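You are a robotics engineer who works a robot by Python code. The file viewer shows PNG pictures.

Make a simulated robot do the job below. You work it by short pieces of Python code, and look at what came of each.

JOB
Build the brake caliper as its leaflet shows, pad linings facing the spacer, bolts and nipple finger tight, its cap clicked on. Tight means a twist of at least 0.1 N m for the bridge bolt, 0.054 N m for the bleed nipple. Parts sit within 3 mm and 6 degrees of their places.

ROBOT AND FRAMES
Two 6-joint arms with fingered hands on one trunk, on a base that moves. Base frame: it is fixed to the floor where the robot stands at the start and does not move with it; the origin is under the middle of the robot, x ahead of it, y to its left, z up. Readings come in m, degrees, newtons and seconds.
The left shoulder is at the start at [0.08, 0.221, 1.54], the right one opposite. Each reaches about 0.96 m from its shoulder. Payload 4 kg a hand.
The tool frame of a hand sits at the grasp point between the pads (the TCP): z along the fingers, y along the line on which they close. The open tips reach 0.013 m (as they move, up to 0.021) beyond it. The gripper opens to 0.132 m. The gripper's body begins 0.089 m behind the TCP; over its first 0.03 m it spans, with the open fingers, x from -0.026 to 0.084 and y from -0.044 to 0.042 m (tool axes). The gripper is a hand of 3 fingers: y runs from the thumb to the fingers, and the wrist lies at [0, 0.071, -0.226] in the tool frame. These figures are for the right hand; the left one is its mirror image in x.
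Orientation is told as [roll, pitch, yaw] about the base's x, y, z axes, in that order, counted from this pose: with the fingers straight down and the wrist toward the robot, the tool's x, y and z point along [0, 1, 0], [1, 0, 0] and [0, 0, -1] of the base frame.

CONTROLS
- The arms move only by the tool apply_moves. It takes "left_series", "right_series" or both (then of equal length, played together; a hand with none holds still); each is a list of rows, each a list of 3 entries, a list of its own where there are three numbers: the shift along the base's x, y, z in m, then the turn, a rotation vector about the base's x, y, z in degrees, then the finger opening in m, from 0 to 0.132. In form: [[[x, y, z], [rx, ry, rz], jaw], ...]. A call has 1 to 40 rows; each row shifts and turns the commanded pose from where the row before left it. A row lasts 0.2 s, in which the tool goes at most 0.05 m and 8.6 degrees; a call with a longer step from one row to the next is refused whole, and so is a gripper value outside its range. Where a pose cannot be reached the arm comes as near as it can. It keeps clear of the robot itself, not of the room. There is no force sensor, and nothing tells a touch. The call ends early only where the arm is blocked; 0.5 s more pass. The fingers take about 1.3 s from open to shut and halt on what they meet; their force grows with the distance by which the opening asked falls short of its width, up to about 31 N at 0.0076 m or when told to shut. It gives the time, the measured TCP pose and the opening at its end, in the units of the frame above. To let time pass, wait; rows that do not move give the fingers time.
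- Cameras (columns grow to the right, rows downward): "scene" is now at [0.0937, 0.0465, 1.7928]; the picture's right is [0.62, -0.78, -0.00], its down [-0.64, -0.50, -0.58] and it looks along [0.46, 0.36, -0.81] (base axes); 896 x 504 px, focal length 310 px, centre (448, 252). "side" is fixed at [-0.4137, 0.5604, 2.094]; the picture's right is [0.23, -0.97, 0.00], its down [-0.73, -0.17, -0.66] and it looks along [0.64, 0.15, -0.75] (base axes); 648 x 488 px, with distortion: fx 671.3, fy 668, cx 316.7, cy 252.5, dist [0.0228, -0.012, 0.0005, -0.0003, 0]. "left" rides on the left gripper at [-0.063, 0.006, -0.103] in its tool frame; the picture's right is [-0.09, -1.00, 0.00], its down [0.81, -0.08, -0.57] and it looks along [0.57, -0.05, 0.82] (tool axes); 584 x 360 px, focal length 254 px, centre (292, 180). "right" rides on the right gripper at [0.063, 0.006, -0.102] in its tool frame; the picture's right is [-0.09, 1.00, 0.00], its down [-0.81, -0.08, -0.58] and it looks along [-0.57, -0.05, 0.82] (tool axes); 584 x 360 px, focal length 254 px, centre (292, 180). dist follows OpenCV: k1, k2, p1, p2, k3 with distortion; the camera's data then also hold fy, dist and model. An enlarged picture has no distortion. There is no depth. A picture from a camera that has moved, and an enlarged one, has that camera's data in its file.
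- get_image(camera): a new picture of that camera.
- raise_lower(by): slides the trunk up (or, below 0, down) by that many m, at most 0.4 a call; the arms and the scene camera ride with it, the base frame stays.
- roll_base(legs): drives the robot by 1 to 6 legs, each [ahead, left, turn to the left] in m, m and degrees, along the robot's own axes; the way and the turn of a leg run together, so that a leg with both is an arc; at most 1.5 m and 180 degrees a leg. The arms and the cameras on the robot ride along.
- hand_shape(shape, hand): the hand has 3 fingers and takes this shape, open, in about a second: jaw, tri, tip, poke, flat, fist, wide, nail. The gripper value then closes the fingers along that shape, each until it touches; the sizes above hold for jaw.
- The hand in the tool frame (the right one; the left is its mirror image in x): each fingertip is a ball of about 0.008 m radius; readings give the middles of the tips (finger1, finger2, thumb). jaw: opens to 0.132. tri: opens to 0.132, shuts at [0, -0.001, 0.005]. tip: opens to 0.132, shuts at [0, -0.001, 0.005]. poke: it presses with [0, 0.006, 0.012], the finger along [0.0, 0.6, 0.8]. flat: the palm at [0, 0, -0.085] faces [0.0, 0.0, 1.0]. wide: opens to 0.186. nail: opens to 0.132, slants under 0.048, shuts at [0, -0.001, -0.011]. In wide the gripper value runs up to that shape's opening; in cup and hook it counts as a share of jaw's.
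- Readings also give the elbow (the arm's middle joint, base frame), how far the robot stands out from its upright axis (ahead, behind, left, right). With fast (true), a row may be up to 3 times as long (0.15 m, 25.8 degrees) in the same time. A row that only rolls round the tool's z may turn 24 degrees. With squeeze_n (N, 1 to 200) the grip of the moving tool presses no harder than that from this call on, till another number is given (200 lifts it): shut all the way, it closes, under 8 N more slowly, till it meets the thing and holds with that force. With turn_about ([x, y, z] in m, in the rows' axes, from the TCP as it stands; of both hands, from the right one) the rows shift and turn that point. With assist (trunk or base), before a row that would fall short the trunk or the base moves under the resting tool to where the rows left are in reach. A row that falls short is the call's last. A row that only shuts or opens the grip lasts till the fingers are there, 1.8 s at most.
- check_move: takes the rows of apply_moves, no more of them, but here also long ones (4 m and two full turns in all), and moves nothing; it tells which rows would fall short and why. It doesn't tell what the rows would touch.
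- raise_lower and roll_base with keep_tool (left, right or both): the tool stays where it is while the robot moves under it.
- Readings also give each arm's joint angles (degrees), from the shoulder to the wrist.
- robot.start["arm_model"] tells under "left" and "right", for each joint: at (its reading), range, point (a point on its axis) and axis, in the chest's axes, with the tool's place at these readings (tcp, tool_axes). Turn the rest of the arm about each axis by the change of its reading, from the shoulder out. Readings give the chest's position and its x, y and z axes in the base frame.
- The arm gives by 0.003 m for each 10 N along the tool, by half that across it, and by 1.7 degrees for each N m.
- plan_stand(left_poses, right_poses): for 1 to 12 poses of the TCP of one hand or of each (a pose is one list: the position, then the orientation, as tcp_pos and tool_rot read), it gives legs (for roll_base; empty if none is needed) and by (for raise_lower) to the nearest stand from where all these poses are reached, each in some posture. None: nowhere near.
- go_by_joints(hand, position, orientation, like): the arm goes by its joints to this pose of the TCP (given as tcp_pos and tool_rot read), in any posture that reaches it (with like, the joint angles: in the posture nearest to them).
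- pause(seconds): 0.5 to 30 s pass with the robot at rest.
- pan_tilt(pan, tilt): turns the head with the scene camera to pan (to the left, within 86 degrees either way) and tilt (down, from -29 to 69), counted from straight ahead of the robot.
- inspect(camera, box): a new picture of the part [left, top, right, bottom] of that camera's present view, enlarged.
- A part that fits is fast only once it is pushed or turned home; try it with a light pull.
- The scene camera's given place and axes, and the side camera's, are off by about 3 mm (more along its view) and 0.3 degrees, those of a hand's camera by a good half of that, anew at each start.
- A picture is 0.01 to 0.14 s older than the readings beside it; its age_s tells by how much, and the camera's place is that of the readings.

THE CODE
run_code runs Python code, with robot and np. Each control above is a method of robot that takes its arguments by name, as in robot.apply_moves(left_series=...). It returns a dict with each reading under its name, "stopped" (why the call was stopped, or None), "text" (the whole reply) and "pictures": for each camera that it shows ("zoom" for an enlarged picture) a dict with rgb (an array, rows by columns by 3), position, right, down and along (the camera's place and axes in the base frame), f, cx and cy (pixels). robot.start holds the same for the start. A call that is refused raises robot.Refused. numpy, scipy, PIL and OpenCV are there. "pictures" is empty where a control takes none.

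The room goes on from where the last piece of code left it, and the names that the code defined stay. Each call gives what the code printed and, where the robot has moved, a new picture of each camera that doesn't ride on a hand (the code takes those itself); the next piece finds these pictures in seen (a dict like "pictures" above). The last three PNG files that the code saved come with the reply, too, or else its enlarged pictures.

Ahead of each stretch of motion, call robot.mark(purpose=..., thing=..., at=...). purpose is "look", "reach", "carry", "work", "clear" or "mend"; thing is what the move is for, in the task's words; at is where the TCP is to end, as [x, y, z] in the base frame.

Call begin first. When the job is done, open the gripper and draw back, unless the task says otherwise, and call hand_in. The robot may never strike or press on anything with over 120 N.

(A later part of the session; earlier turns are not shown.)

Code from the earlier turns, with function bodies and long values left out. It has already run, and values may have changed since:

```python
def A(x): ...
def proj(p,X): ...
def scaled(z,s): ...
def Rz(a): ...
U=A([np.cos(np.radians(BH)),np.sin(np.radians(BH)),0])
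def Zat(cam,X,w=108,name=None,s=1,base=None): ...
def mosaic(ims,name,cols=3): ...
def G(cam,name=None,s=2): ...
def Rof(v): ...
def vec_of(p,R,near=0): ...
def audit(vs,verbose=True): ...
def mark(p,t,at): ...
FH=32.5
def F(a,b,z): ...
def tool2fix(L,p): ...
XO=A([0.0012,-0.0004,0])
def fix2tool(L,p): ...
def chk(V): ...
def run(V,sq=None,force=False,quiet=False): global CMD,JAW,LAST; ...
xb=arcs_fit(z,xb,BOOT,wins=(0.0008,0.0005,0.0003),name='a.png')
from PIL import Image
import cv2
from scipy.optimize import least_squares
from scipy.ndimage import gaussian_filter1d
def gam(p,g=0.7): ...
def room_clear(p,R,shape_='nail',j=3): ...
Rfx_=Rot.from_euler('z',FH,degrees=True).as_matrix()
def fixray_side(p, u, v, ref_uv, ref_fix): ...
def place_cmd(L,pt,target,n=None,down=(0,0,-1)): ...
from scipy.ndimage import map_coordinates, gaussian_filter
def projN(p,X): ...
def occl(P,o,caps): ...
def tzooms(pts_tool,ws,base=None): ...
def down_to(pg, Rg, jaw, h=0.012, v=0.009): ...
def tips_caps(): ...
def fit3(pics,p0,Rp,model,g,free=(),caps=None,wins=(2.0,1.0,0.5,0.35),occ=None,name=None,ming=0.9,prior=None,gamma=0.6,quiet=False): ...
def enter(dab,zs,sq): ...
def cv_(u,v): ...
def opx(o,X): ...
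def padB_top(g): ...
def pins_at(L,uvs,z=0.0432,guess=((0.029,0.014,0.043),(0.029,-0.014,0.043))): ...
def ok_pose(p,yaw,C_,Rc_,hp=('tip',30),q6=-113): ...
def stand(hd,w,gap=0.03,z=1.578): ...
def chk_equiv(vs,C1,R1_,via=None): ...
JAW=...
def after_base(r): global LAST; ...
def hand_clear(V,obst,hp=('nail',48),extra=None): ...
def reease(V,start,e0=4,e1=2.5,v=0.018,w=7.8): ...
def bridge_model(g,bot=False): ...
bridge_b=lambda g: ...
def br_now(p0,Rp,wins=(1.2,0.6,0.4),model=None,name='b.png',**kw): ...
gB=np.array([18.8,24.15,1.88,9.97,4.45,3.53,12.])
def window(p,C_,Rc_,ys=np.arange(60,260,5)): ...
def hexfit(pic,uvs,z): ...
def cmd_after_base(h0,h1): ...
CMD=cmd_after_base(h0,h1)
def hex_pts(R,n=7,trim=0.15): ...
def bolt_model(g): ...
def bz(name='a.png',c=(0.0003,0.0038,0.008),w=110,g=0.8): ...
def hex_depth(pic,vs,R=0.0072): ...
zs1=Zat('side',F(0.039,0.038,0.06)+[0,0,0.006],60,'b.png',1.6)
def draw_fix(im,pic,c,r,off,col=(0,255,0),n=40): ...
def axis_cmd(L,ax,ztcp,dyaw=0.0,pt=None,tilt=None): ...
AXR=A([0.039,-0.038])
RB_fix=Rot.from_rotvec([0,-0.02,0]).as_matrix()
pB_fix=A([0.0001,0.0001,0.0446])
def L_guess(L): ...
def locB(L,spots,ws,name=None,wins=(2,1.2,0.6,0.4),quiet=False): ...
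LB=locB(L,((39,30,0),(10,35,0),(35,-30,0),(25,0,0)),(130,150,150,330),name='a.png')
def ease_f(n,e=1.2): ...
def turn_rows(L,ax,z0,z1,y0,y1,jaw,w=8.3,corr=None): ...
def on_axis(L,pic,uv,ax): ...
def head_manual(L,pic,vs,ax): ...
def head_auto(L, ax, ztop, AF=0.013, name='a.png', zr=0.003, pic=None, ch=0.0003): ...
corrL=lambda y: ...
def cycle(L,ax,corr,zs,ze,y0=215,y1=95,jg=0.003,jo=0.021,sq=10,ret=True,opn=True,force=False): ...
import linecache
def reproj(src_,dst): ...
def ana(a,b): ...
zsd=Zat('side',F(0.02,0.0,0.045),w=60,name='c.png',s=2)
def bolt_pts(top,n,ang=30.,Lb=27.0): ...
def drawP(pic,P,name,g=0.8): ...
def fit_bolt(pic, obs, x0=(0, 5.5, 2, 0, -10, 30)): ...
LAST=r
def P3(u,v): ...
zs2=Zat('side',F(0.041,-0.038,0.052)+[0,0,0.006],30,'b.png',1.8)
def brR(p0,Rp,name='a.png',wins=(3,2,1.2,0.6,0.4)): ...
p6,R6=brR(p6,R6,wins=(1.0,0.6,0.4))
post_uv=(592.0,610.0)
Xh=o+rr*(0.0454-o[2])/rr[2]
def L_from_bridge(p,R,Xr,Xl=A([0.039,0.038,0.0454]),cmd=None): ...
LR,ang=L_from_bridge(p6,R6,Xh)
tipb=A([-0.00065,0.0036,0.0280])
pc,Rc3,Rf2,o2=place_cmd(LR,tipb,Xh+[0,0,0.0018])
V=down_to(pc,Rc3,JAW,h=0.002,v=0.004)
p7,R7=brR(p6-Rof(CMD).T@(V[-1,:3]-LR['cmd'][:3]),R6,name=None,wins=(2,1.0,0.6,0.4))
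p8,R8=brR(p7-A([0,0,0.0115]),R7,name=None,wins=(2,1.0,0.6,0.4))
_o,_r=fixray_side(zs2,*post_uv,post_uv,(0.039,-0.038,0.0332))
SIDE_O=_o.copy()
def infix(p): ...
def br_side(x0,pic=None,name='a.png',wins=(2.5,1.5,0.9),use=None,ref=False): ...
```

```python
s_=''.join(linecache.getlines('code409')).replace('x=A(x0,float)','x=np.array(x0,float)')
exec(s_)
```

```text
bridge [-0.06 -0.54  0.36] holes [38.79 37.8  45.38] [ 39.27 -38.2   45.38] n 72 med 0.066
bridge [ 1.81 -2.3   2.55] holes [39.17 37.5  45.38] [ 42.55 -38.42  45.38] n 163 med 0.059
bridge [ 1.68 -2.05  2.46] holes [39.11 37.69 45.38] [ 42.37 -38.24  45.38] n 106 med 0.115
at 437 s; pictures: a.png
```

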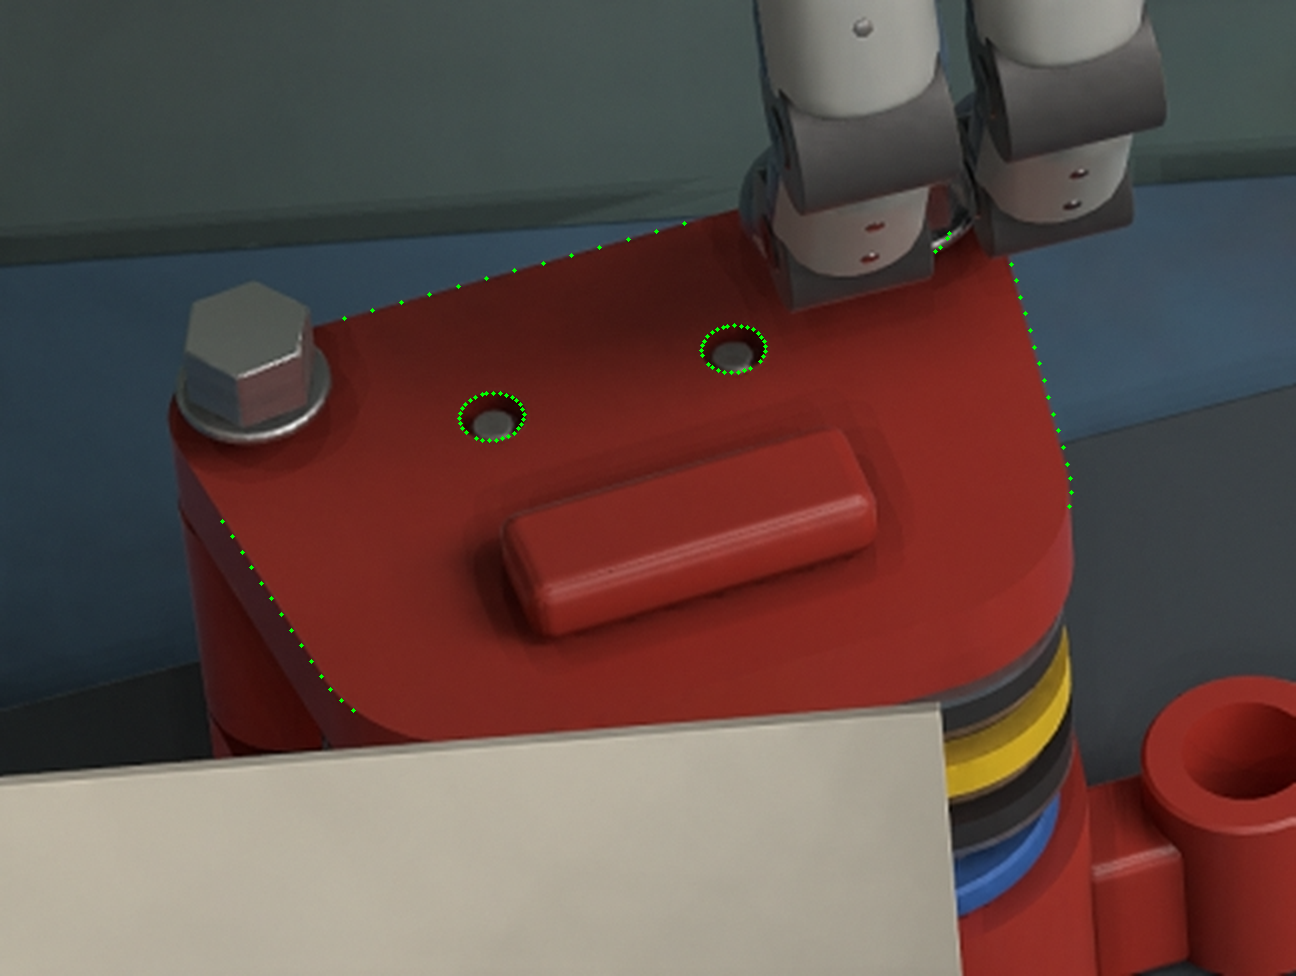

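```python
def fmove(steps,sq,jaw=None,quiet=False):
    # steps: cumulative (da,db,dz[,jaw]) in mm, fixture axes
    V=np.array([np.r_[CMD[:3]+Rfx_@(A(s[:3])/1000),CMD[3:],(s[3] if len(s)>3 else JAW)] for s in steps]); return run(V,sq=sq,quiet=quiet)
r=fmove([(-0.6,0,0),(-1.5,0,0),(-2.5,0,0),(-3.2,0,0)],4); print(LAST['left_fingertips'])
z6=bz('b.png'); xb,Xh=br_side(xb*0.4,wins=(2.5,2,1.5,0.9))
```

```text
t 438.3 stop None | tcp [0.6073 0.922  0.9932] tilt [-0.1  -0.41] yaw 211.8 | meas-cmd mm [ 2.4 -0.8  1.3] [-0.1  -0.41 -0.2 ] | open 0.0041 trunk 1.5781
[[-0.0125, 0.0074, 0.0042], [0.0121, 0.0069, 0.0036], [-0.0002, -0.0081, 0.0032]]
bridge [-0.18 -0.22  0.58] holes [38.52 38.28 45.38] [ 39.3  -37.72  45.38] n 104 med 0.103
at 438 s; pictures: scene, side, b.png, a.png
```

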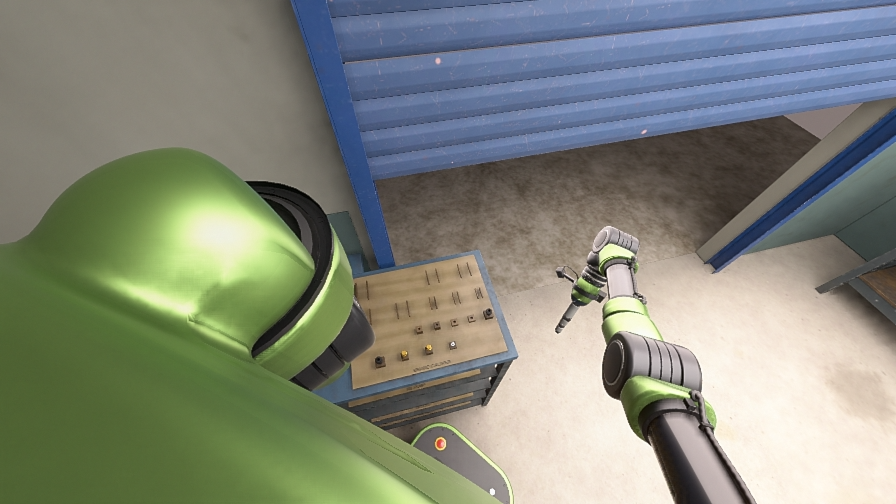

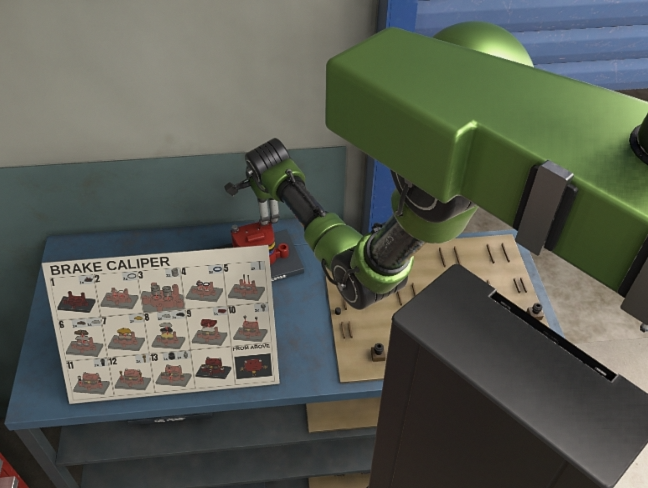

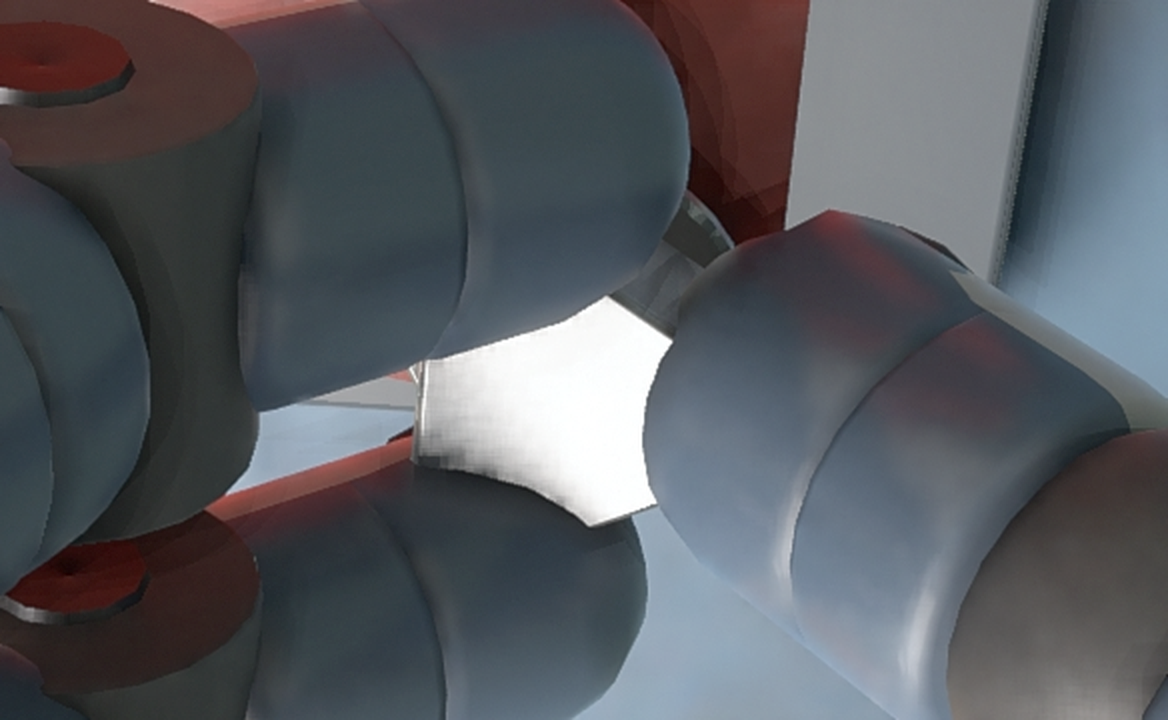

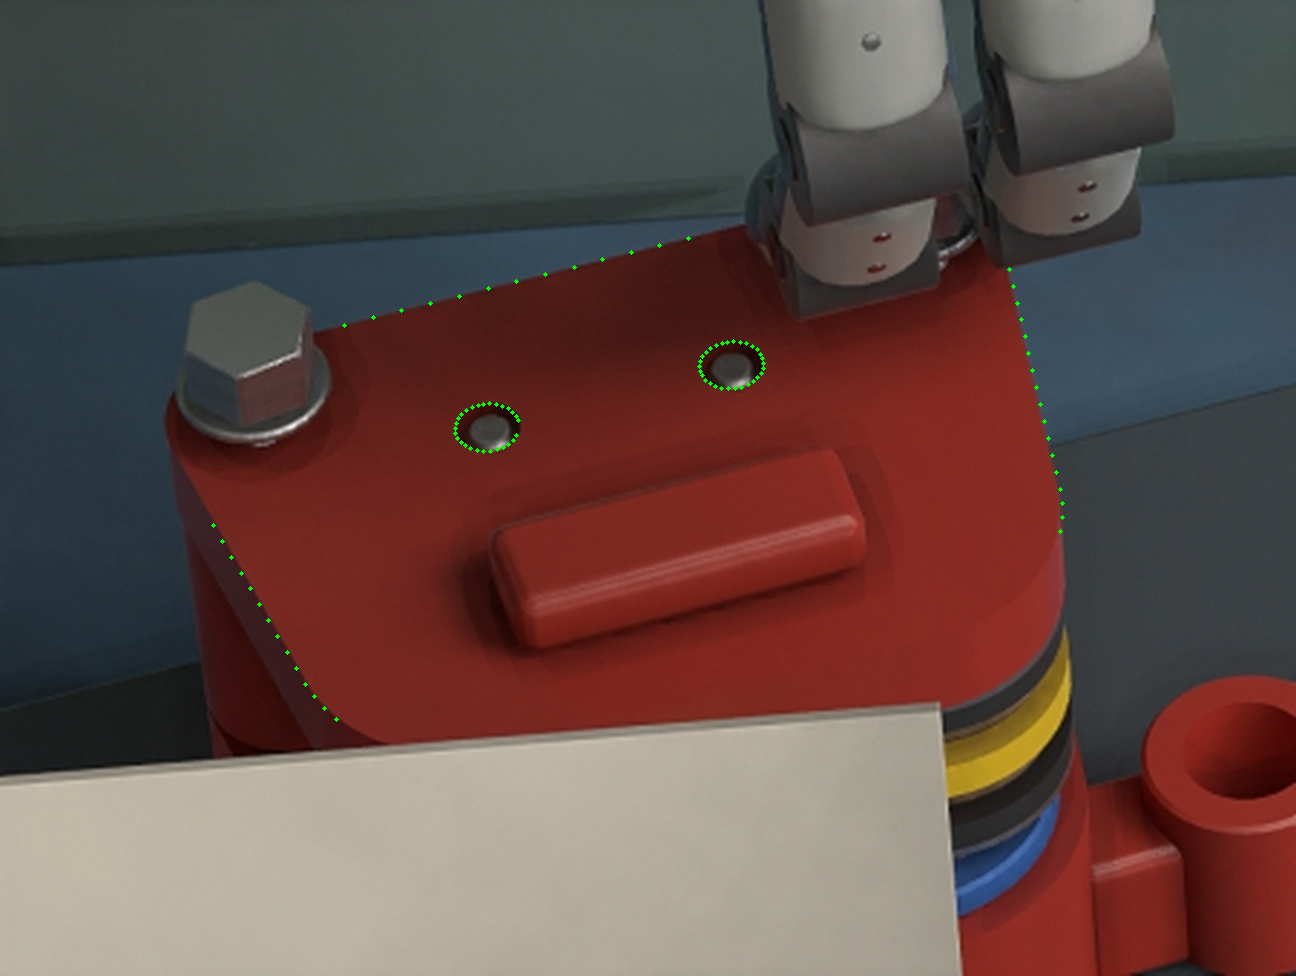

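```python
def L_side(p,R,xb):
    Rb=Rz(xb[2]-0.2)@RB_fix; pb=pB_fix+A([xb[0]-0.05,xb[1]+0.3,0])/1000; Rf=Rb@R.T
    return dict(p=pb-Rf@p,R=Rf,cmd=CMD.copy(),x=LB['x'])
def br_guess(L,xb):
    Lg=L_guess(L); Rb=Rz(xb[2]-0.2)@RB_fix; pb=pB_fix+A([xb[0]-0.05,xb[1]+0.3,0])/1000
    return fix2tool(Lg,pb),Lg['R'].T@Rb
def brR(p0,Rp,name='a.png',wins=(2,1.2,0.6,0.4),prior=3.0,spots=((42,-25,0),(0,-30,0),(32,-5,0),(15,-15,0)),ws=(120,140,150,300)):
    base=G('left'); pics=tzooms([p0+Rp@A(v)/1000 for v in spots],ws,base)
    return fit3(pics,p0,Rp,bridge_model,gB,caps=tips_caps()+[(A([0,5.,2]),A([0,5.,10]),9.5),(A([0,5.,10]),A([0,4.,27]),4.6)],name=name,wins=wins,gamma=0.8,prior=prior)[:2]
p8,R8=brR(*br_guess(LR,xb)); LR2=L_side(p8,R8,xb); print(vec_of(LR2['p']*1000,LR2['R'],CMD[5]-FH).round(2), 'guess',vec_of(L_guess(LR)['p']*1000,L_guess(LR)['R'],CMD[5]-FH).round(2))
print('post axis in tool',(fix2tool(LR2,[0.039,-0.038,0.060])*1000).round(2))
obs=[('T',421,365),('T',417,450),('T',614,294),('T',668,335),('T',600,525),('T',650,508),('F',692,194),('F',715,218),('F',733,243),('B',668,243),('B',700,268)]
top,nb,an=fit_bolt(z6,obs,x0=(0,5.,2,0,-2,30))
```

```text
part at [-38.85  43.57  18.81] a [-0.0179 -0.9976  0.0669] up [ 0.0054 -0.067  -0.9977] n 168 inl 95 med 0.092 g [18.8  24.15  1.88  9.97  4.45  3.53 12.  ]
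[ 41.2  -39.03  67.32  -0.34  -4.98 179.37] guess [ 42.6  -38.5   63.72  -0.31  -0.19 179.59]
post axis in tool [-1.04  2.84  7.1 ]
bolt [-0.04  5.18  2.54 -1.11 -7.32 34.7 ] res [-0.05 -0.02 -0.09  0.01  0.11 -0.16  0.29  0.14  0.04 -0.25 -0.2 ]
at 438 s; pictures: a.png
```

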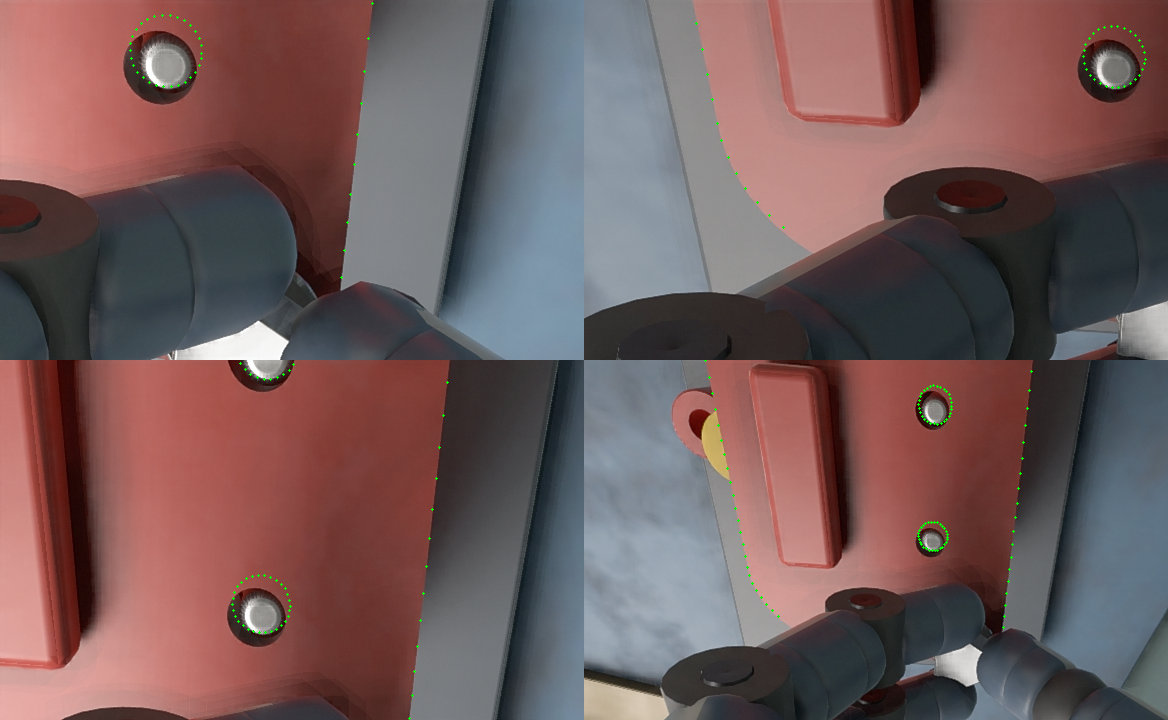

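```python
def redpic(p):
    im=p['rgb'].astype(float); g_=np.clip((im[:,:,0]-im[:,:,1])*2.2,0,255).astype(np.uint8); q=dict(p); q['rgb']=np.dstack([g_,g_,g_]); return q
def brR(p0,Rp,name='a.png',wins=(2,1.2,0.6,0.4),prior=3.0,spots=((42,-25,0),(0,-30,0),(32,-5,0),(15,-15,0)),ws=(120,140,150,300),bolts=((39,38),(39,-38)),quiet=False):
    base=G('left'); pics=[redpic(q) for q in tzooms([p0+Rp@A(v)/1000 for v in spots],ws,base)]
    caps=tips_caps()
    for c in bolts:
        X=(p0+Rp@A([c[0],c[1],0])/1000)*1000; caps=caps+[(X+Rp[:,2]*1,X+Rp[:,2]*11,9.5)]
    return fit3(pics,p0,Rp,bridge_model,gB,caps=caps,name=name,wins=wins,gamma=1.0,prior=prior,quiet=quiet)[:2]
p8,R8=brR(*br_guess(LR,xb)); LR2=L_side(p8,R8,xb); print(vec_of(LR2['p']*1000,LR2['R'],CMD[5]-FH).round(2), 'guess',vec_of(L_guess(LR)['p']*1000,L_guess(LR)['R'],CMD[5]-FH).round(2))
print('post axis in tool',(fix2tool(LR2,[0.039,-0.038,0.060])*1000).round(2))
```

```text
part at [-37.99  44.04  18.65] a [-0.0178 -0.9997 -0.0166] up [ 0.0057  0.0165 -0.9998] n 235 inl 211 med 0.042 g [18.8  24.15  1.88  9.97  4.45  3.53 12.  ]
[ 43.42 -38.19  63.61  -0.31  -0.2  179.36] guess [ 42.6  -38.5   63.72  -0.31  -0.19 179.59]
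post axis in tool [-0.16  4.44  3.59]
at 438 s; pictures: a.png
```

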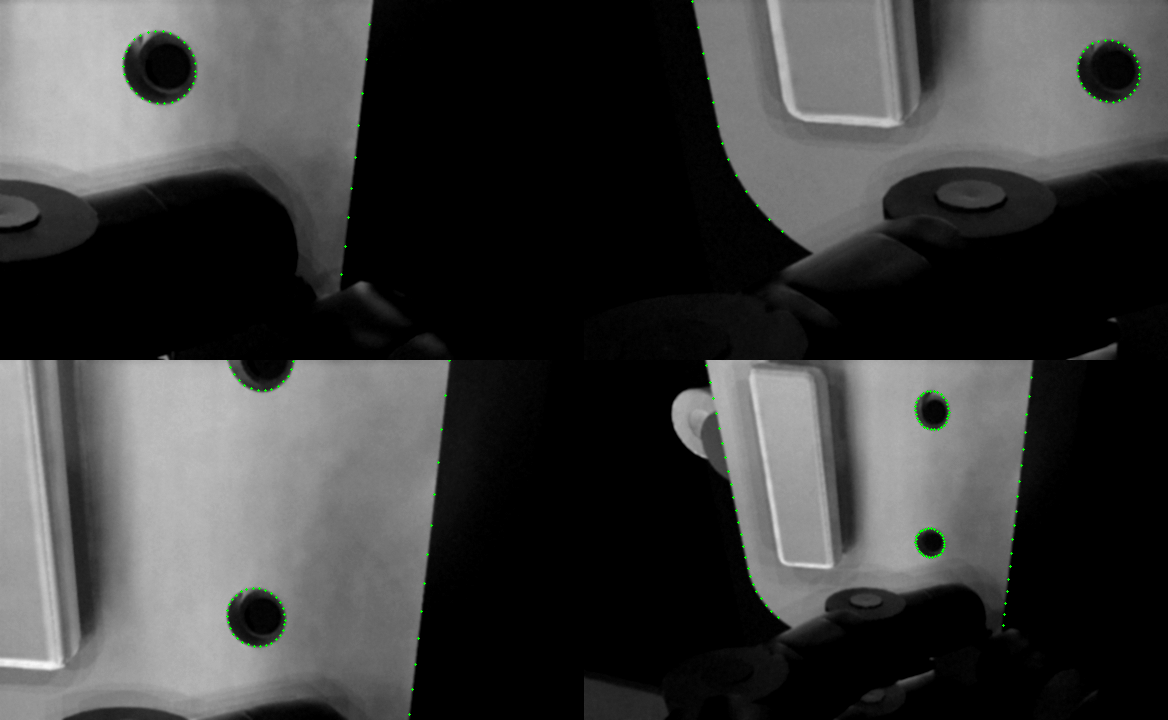

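```python
ks=sorted([int(k[4:]) for k in linecache.cache if k.startswith('code') and k[4:].isdigit()])
ks_=['z6s','z10s','z15s','z18s','z20s','z22s','z24s','z25s','zT','zF','zPa','zS']
ims=[]
for k in ks_:
    im=cv2.resize(gam(globals()[k],0.8)['rgb'],(438,270)).copy(); cv2.putText(im,k,(5,25),0,0.8,(255,255,0),2); ims.append(im)
mosaic(ims,'a.png',cols=3); print(XO)
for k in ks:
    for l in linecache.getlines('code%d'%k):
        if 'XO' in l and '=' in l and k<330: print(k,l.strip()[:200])
```

```text
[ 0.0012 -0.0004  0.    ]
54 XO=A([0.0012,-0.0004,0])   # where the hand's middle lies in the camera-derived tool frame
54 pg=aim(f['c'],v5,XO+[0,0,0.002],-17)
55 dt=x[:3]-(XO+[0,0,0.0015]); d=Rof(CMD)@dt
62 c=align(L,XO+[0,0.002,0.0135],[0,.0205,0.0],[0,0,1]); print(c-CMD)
at 438 s; pictures: a.png
```

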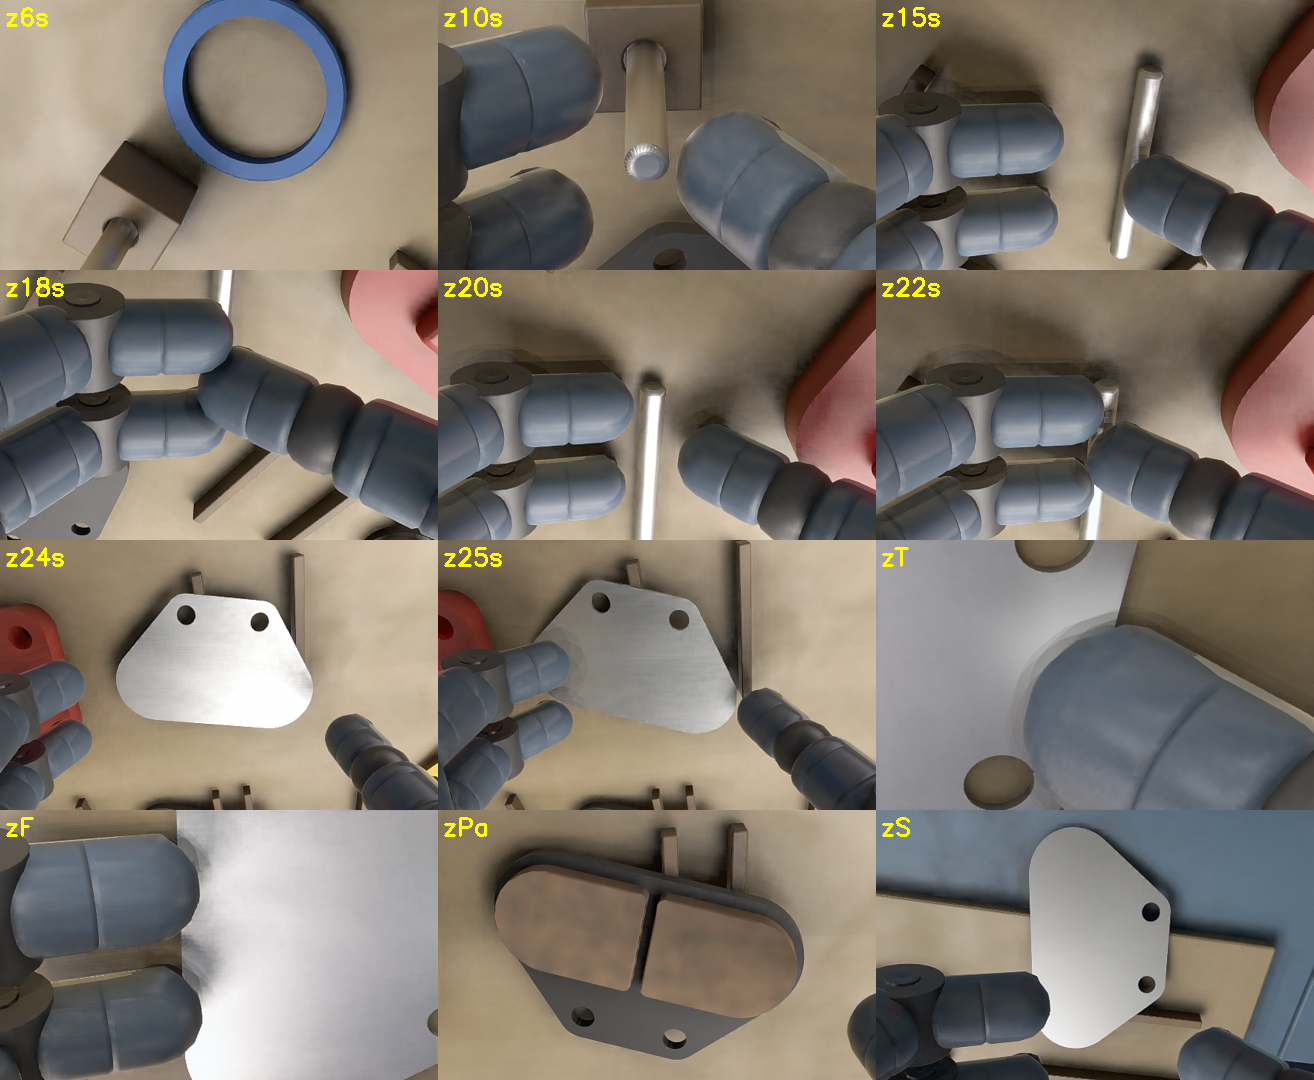

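```python
ptb=A([0.0,0.0050,0.0])
c1=CMD.copy(); c1[:3]+=Rfx_@A([-0.0002,-0.0003,-0.0012]); c2=axis_cmd(LR2,AXR,0.0613); print((Rfx_.T@(c2[:3]-CMD[:3])*1000).round(2),c2)
V=np.array([np.r_[c1,JAW],np.r_[c1,0.009],np.r_[(c1+c2)/2,0.016],np.r_[c2,0.018]])
r=run(V,sq=4); print(LAST['left_fingertips'])
z6=bz('b.png'); xb,Xh=br_side(xb,name=None)
p8,R8=brR(*br_guess(LR2,xb),name=None); LR3=L_side(p8,R8,xb); print(vec_of(LR3['p']*1000,LR3['R'],CMD[5]-FH).round(2))
print('post axis in tool',(fix2tool(LR3,[0.039,-0.038,0.060])*1000).round(2))
head_auto(LR3,AXR,0.0603,name='a.png')
zs3=Zat('side',F(0.039,-0.038,0.052)+[0,0,0.006],30,'c.png',1.8)
```

```text
[ 0.58  0.14 -2.31] [  0.6053   0.9233   0.9896   0.1519   0.333  212.    ]
t 439.8 stop None | tcp [0.6061 0.9215 0.9925] tilt [-0.26  0.42] yaw 211.8 | meas-cmd mm [ 0.8 -1.8  2.9] [-0.42  0.09 -0.2 ] | open 0.0175 trunk 1.5791
[[-0.0113, 0.0169, 0.0055], [0.0119, 0.0164, 0.0054], [0.0007, -0.0173, 0.004]]
bridge [-0.15 -0.29  0.58] holes [38.55 38.21 45.38] [ 39.32 -37.79  45.38] n 87 med 0.078
part at [-38.39  43.    17.72] a [-0.0179 -0.9995 -0.0244] up [ 0.0005  0.0244 -0.9997] n 225 inl 196 med 0.047 g [18.8  24.15  1.88  9.97  4.45  3.53 12.  ]
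[ 42.55 -38.76  62.13  -0.01   0.25 179.36]
post axis in tool [-0.72  3.54  2.15]
top z 59.96 side 0.15 scale 0.966 flat in tool 30.6 in fixture 58.8 tool [-0.72  3.7   2.19] score 5.96
at 440 s; pictures: scene, side, b.png, a.png, c.png
```

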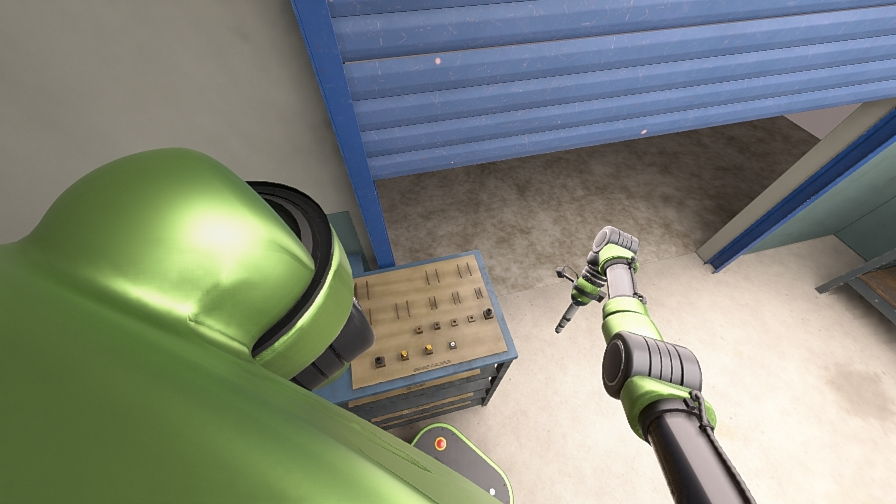

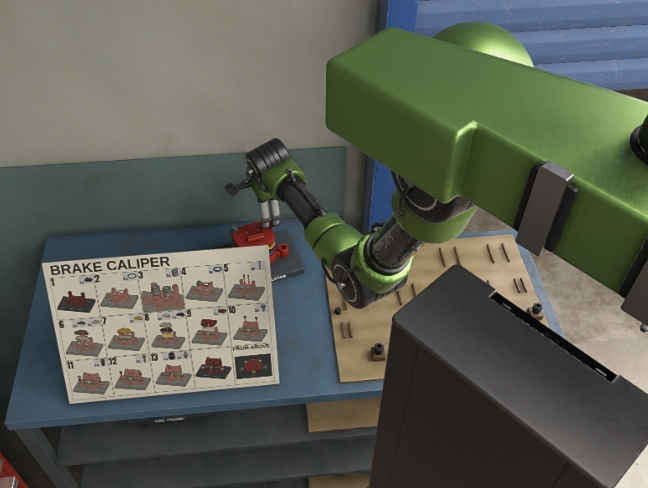

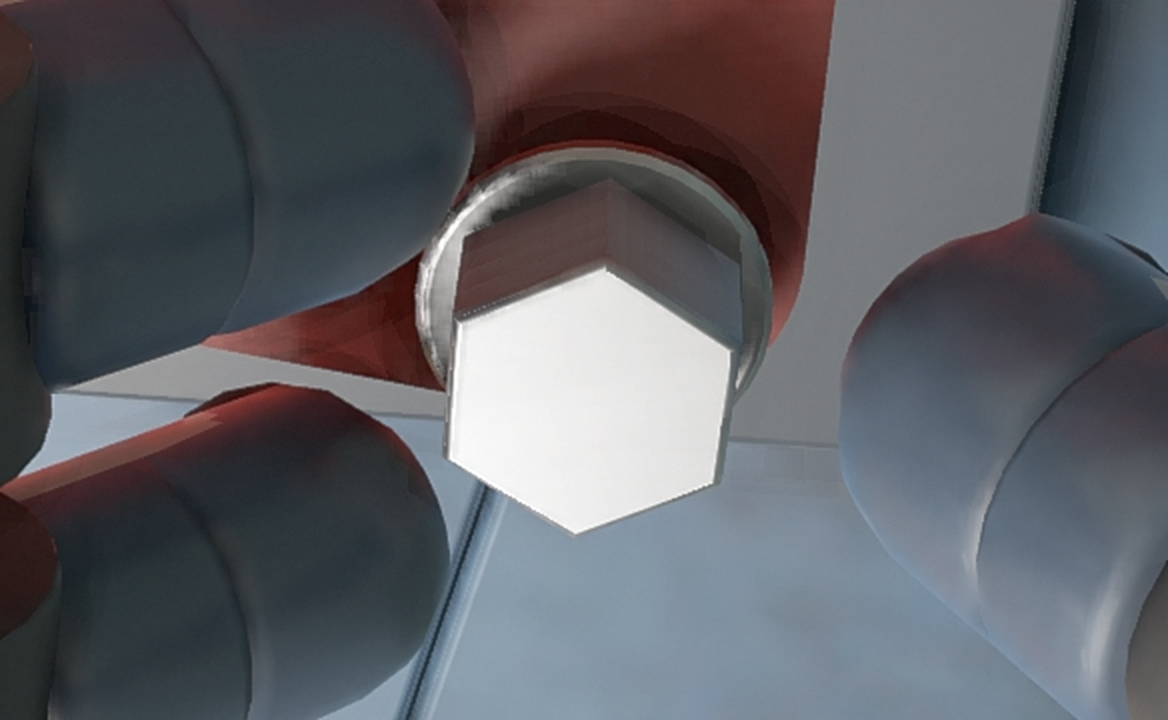

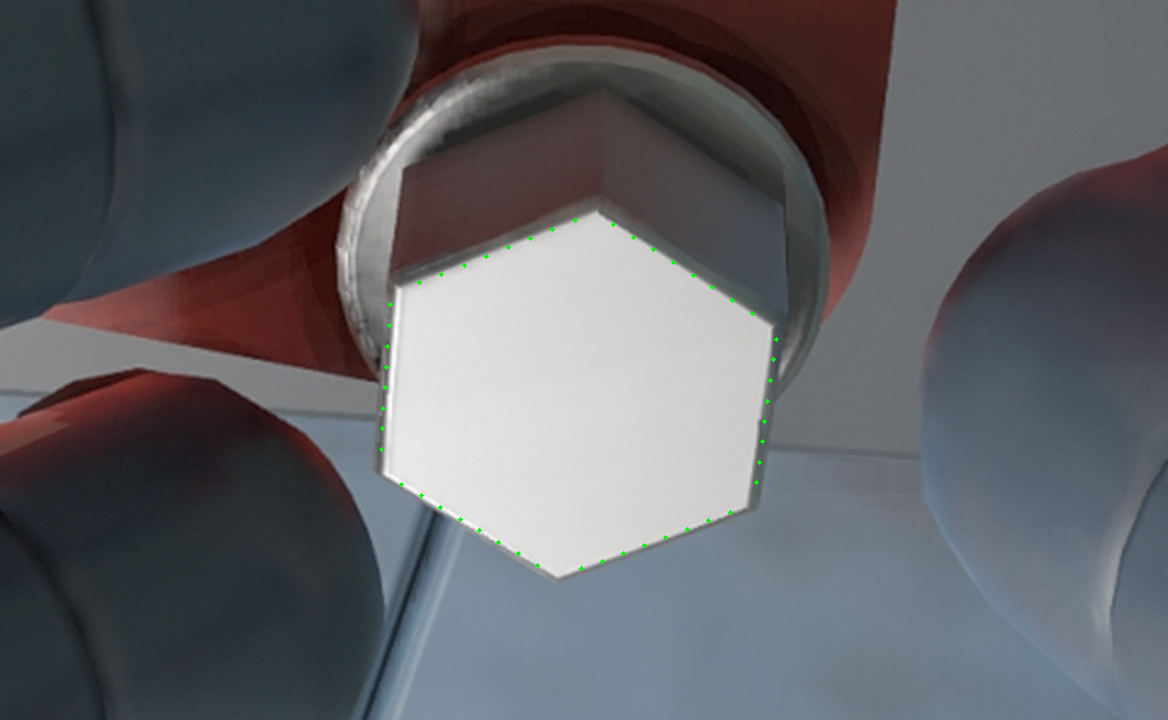

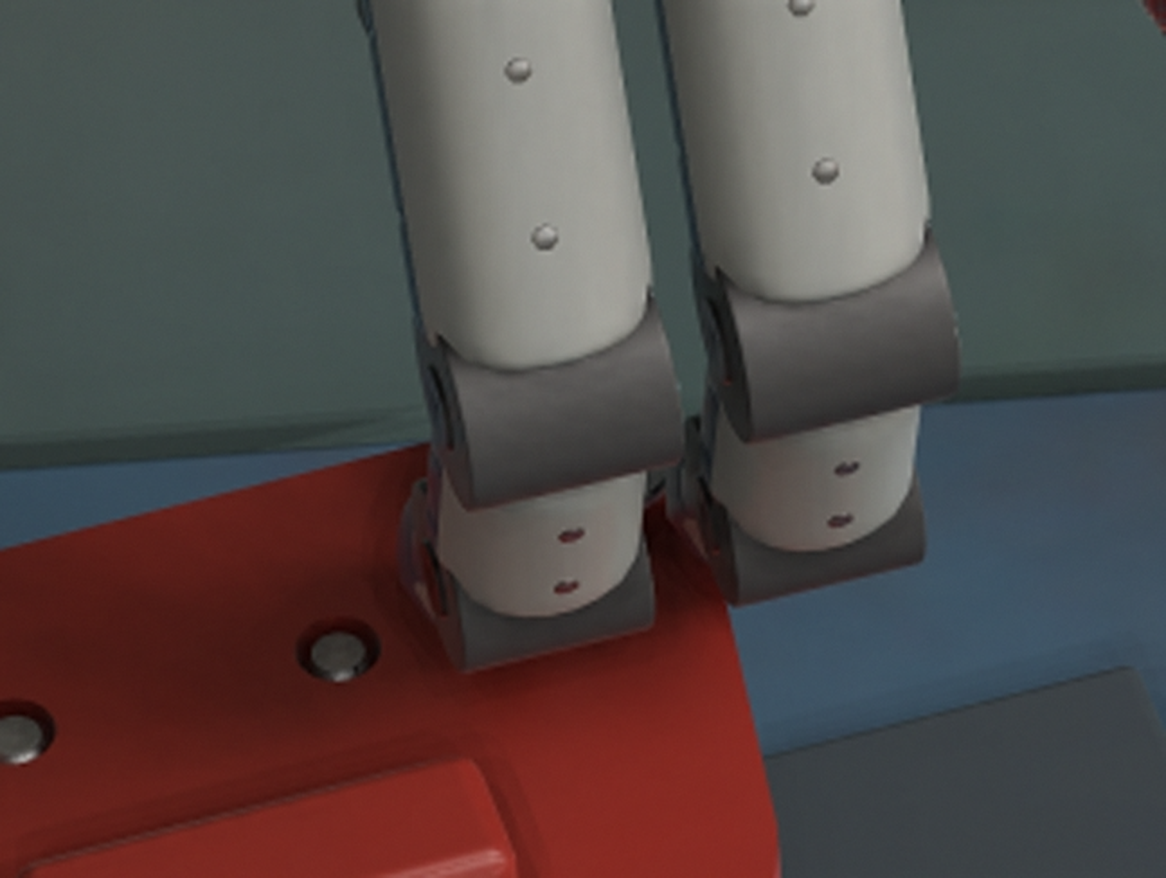

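```python
LR=LR3
c=axis_cmd(LR,AXR,0.0613,0)
Vs=turn_rows(LR,AXR,0.0613,0.0608,212,92,0.002)
print(len(Vs),audit(Vs),chk(np.vstack([[np.r_[c,0.002]],Vs])))
print([room_clear(v[:3],Rof(v),'tip',20) for v in Vs[::2]])
for y0,y1 in ((218,88),(216,86),(220,90),(222,92),(215,85)):
    Vt=turn_rows(LR,AXR,0.0613,0.0608,212,y0,0.002); Vt=np.vstack([Vt,turn_rows(LR,AXR,0.0613,0.0608,y0,y1,0.002)]); print(y0,y1,audit(Vt),chk(Vt)[:80])
```

```text
16 {'joint': (6.976, 15), 'elbow': (39.825, 15), 'leaf': (0.04, 5), 'camleaf': (0.19, 0), 'post': (0.172, 0), 'wall': (0.002, 12)} ok
[(np.float64(0.178), np.float64(0.031), np.float64(0.975)), (np.float64(0.189), np.float64(0.031), np.float64(0.975)), (np.float64(0.188), np.float64(0.035), np.float64(0.975)), (np.float64(0.187), np.float64(0.031), np.float64(0.975)), (np.float64(0.177), np.float64(0.018), np.float64(0.975)), (np.float64(0.17), np.float64(0.009), np.float64(0.975)), (np.float64(0.167), np.float64(0.004), np.float64(0.975)), (np.float64(0.171), np.float64(0.006), np.float64(0.975))]
218 88 {'joint': (-0.756, 1), 'elbow': (37.981, 18), 'leaf': (0.04, 8), 'camleaf': (0.178, 1), 'post': (0.16, 1), 'wall': (0.002, 15)} ok
216 86 {'joint': (2.045, 1), 'elbow': (37.059, 18), 'leaf': (0.04, 7), 'camleaf': (0.181, 1), 'post': (0.162, 1), 'wall': (0.002, 15)} ok
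220 90 {'joint': (-3.569, 1), 'elbow': (38.903, 18), 'leaf': (0.04, 8), 'camleaf': (0.176, 1), 'post': (0.158, 1), 'wall': (0.002, 15)} ok
222 92 {'joint': (-6.389, 1), 'elbow': (39.825, 18), 'leaf': (0.04, 8), 'camleaf': (0.174, 1), 'post': (0.155, 1), 'wall': (0.002, 16)} left hand would fall short: row 2 (row 2: joint 6 at its end (1 is at the should
215 85 {'joint': (3.439, 1), 'elbow': (36.599, 18), 'leaf': (0.04, 7), 'camleaf': (0.182, 1), 'post': (0.164, 1), 'wall': (0.002, 15)} ok
at 440 s; pictures: scene, side
```

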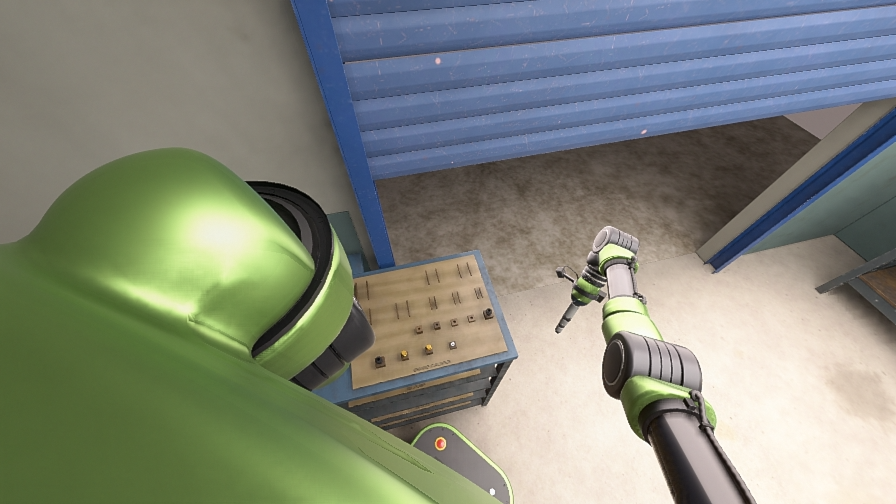

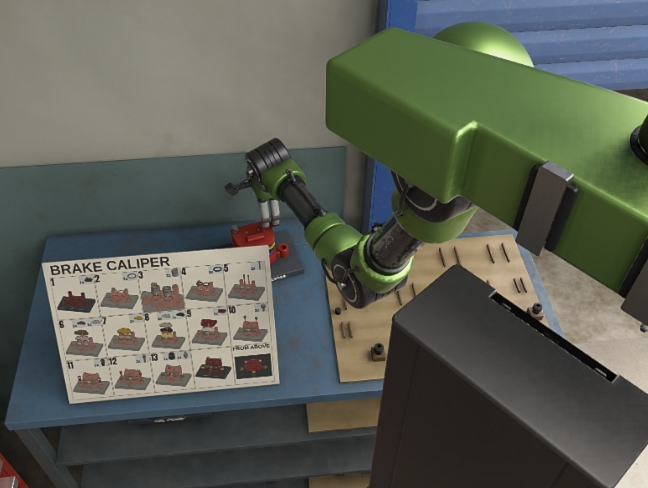

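```python
Lg=L_guess(LR)
zc=infix(Zat('side',CMD[:3]+Rof(CMD)@A([-0.05,0,-0.12])+[0,0,0.008],70,None,2))
im=gam(zc,0.7)['rgb'].copy()
for X,col in (((-0.063,0.006,-0.103),(255,0,0)),((-0.084,0.006,-0.103),(255,255,0)),((-0.084,0.006,-0.119),(255,255,0)),((-0.097,0.006,-0.112),(255,0,255)),((-0.084,0.006,-0.14),(0,255,255)),((0,0,-0.089),(255,255,255)),((0,0,-0.15),(255,255,255))):
    u,v=proj(zc,tool2fix(Lg,A(X))); cv2.circle(im,(int(u),int(v)),5,col,-1)
Image.fromarray(im).save('a.png')
print((F(0.039,-0.038,0)@U), (CMD[:3]@U))
for y in (130,120,110,100,92):
    v=axis_cmd(LR,AXR,0.061,y-212); print(y,[round(float((v[:3]+Rof(v)@A(X))@U),4) for X in ((-0.084,0.018,-0.11),(-0.084,-0.008,-0.11))])
```

```text
0.8676150863681381 0.8699501821210995
130 [0.9393, 0.9487]
120 [0.9456, 0.9506]
110 [0.9494, 0.95]
100 [0.9507, 0.9468]
92 [0.9499, 0.9425]
at 440 s; pictures: a.png
```

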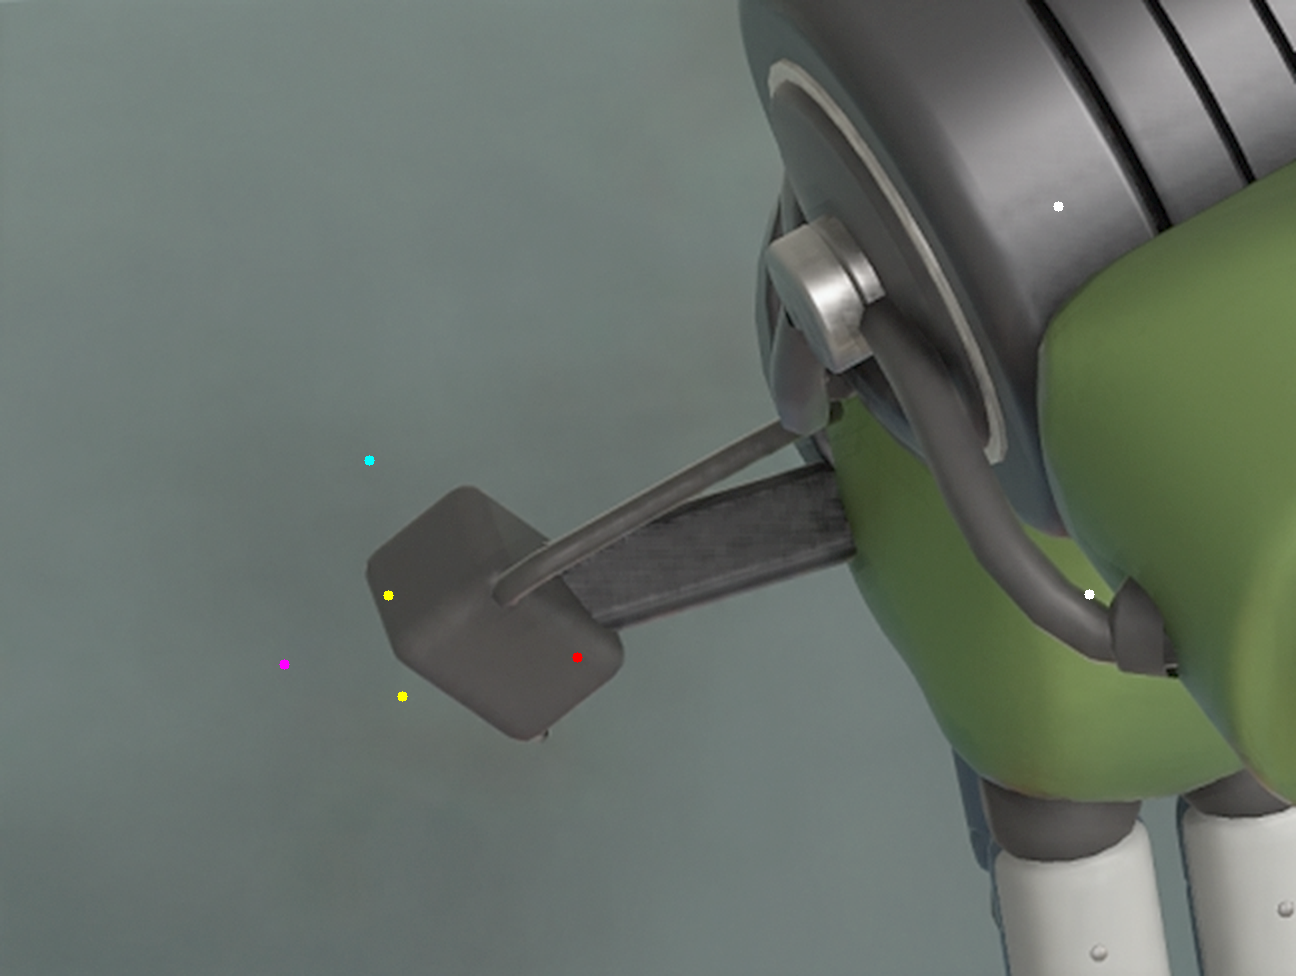

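```python
mark('work','bridge bolt',F(0.039,-0.038,0.061))
V=np.array([np.r_[c,0.012],np.r_[c,0.006],np.r_[c,0.002],np.r_[c,0.002]])
r=run(V,sq=6,force=True); print(LAST['left_fingertips'],LAST['left_opening']); z7=bz('a.png')
r=run(Vs,sq=6,force=True); print(LAST['left_fingertips'],LAST['left_opening']); z8=bz('b.png'); b=G('left','c.png',2)
```

```text
t 441.8 stop None | tcp [0.6074 0.9234 0.9915] tilt [0.17 0.11] yaw 211.8 | meas-cmd mm [ 1.2 -1.2  2.8] [-0.12 -0.02 -0.2 ] | open 0.0072 trunk 1.5796
[[-0.0124, 0.0098, 0.0042], [0.0121, 0.0126, 0.0048], [-0.0003, -0.0101, 0.0025]] 0.0072
t 445.6 stop None | tcp [0.6038 0.9166 0.9912] tilt [ 0.01 -0.2 ] yaw 92.1 | meas-cmd mm [ 1.7 -0.4  3. ] [0.05 0.11 0.1 ] | open 0.006 trunk 1.5777
[[-0.0124, 0.0091, 0.0037], [0.012, 0.0095, 0.004], [-0.0003, -0.0101, 0.0025]] 0.006
at 446 s; pictures: scene, side, a.png, b.png, c.png
```

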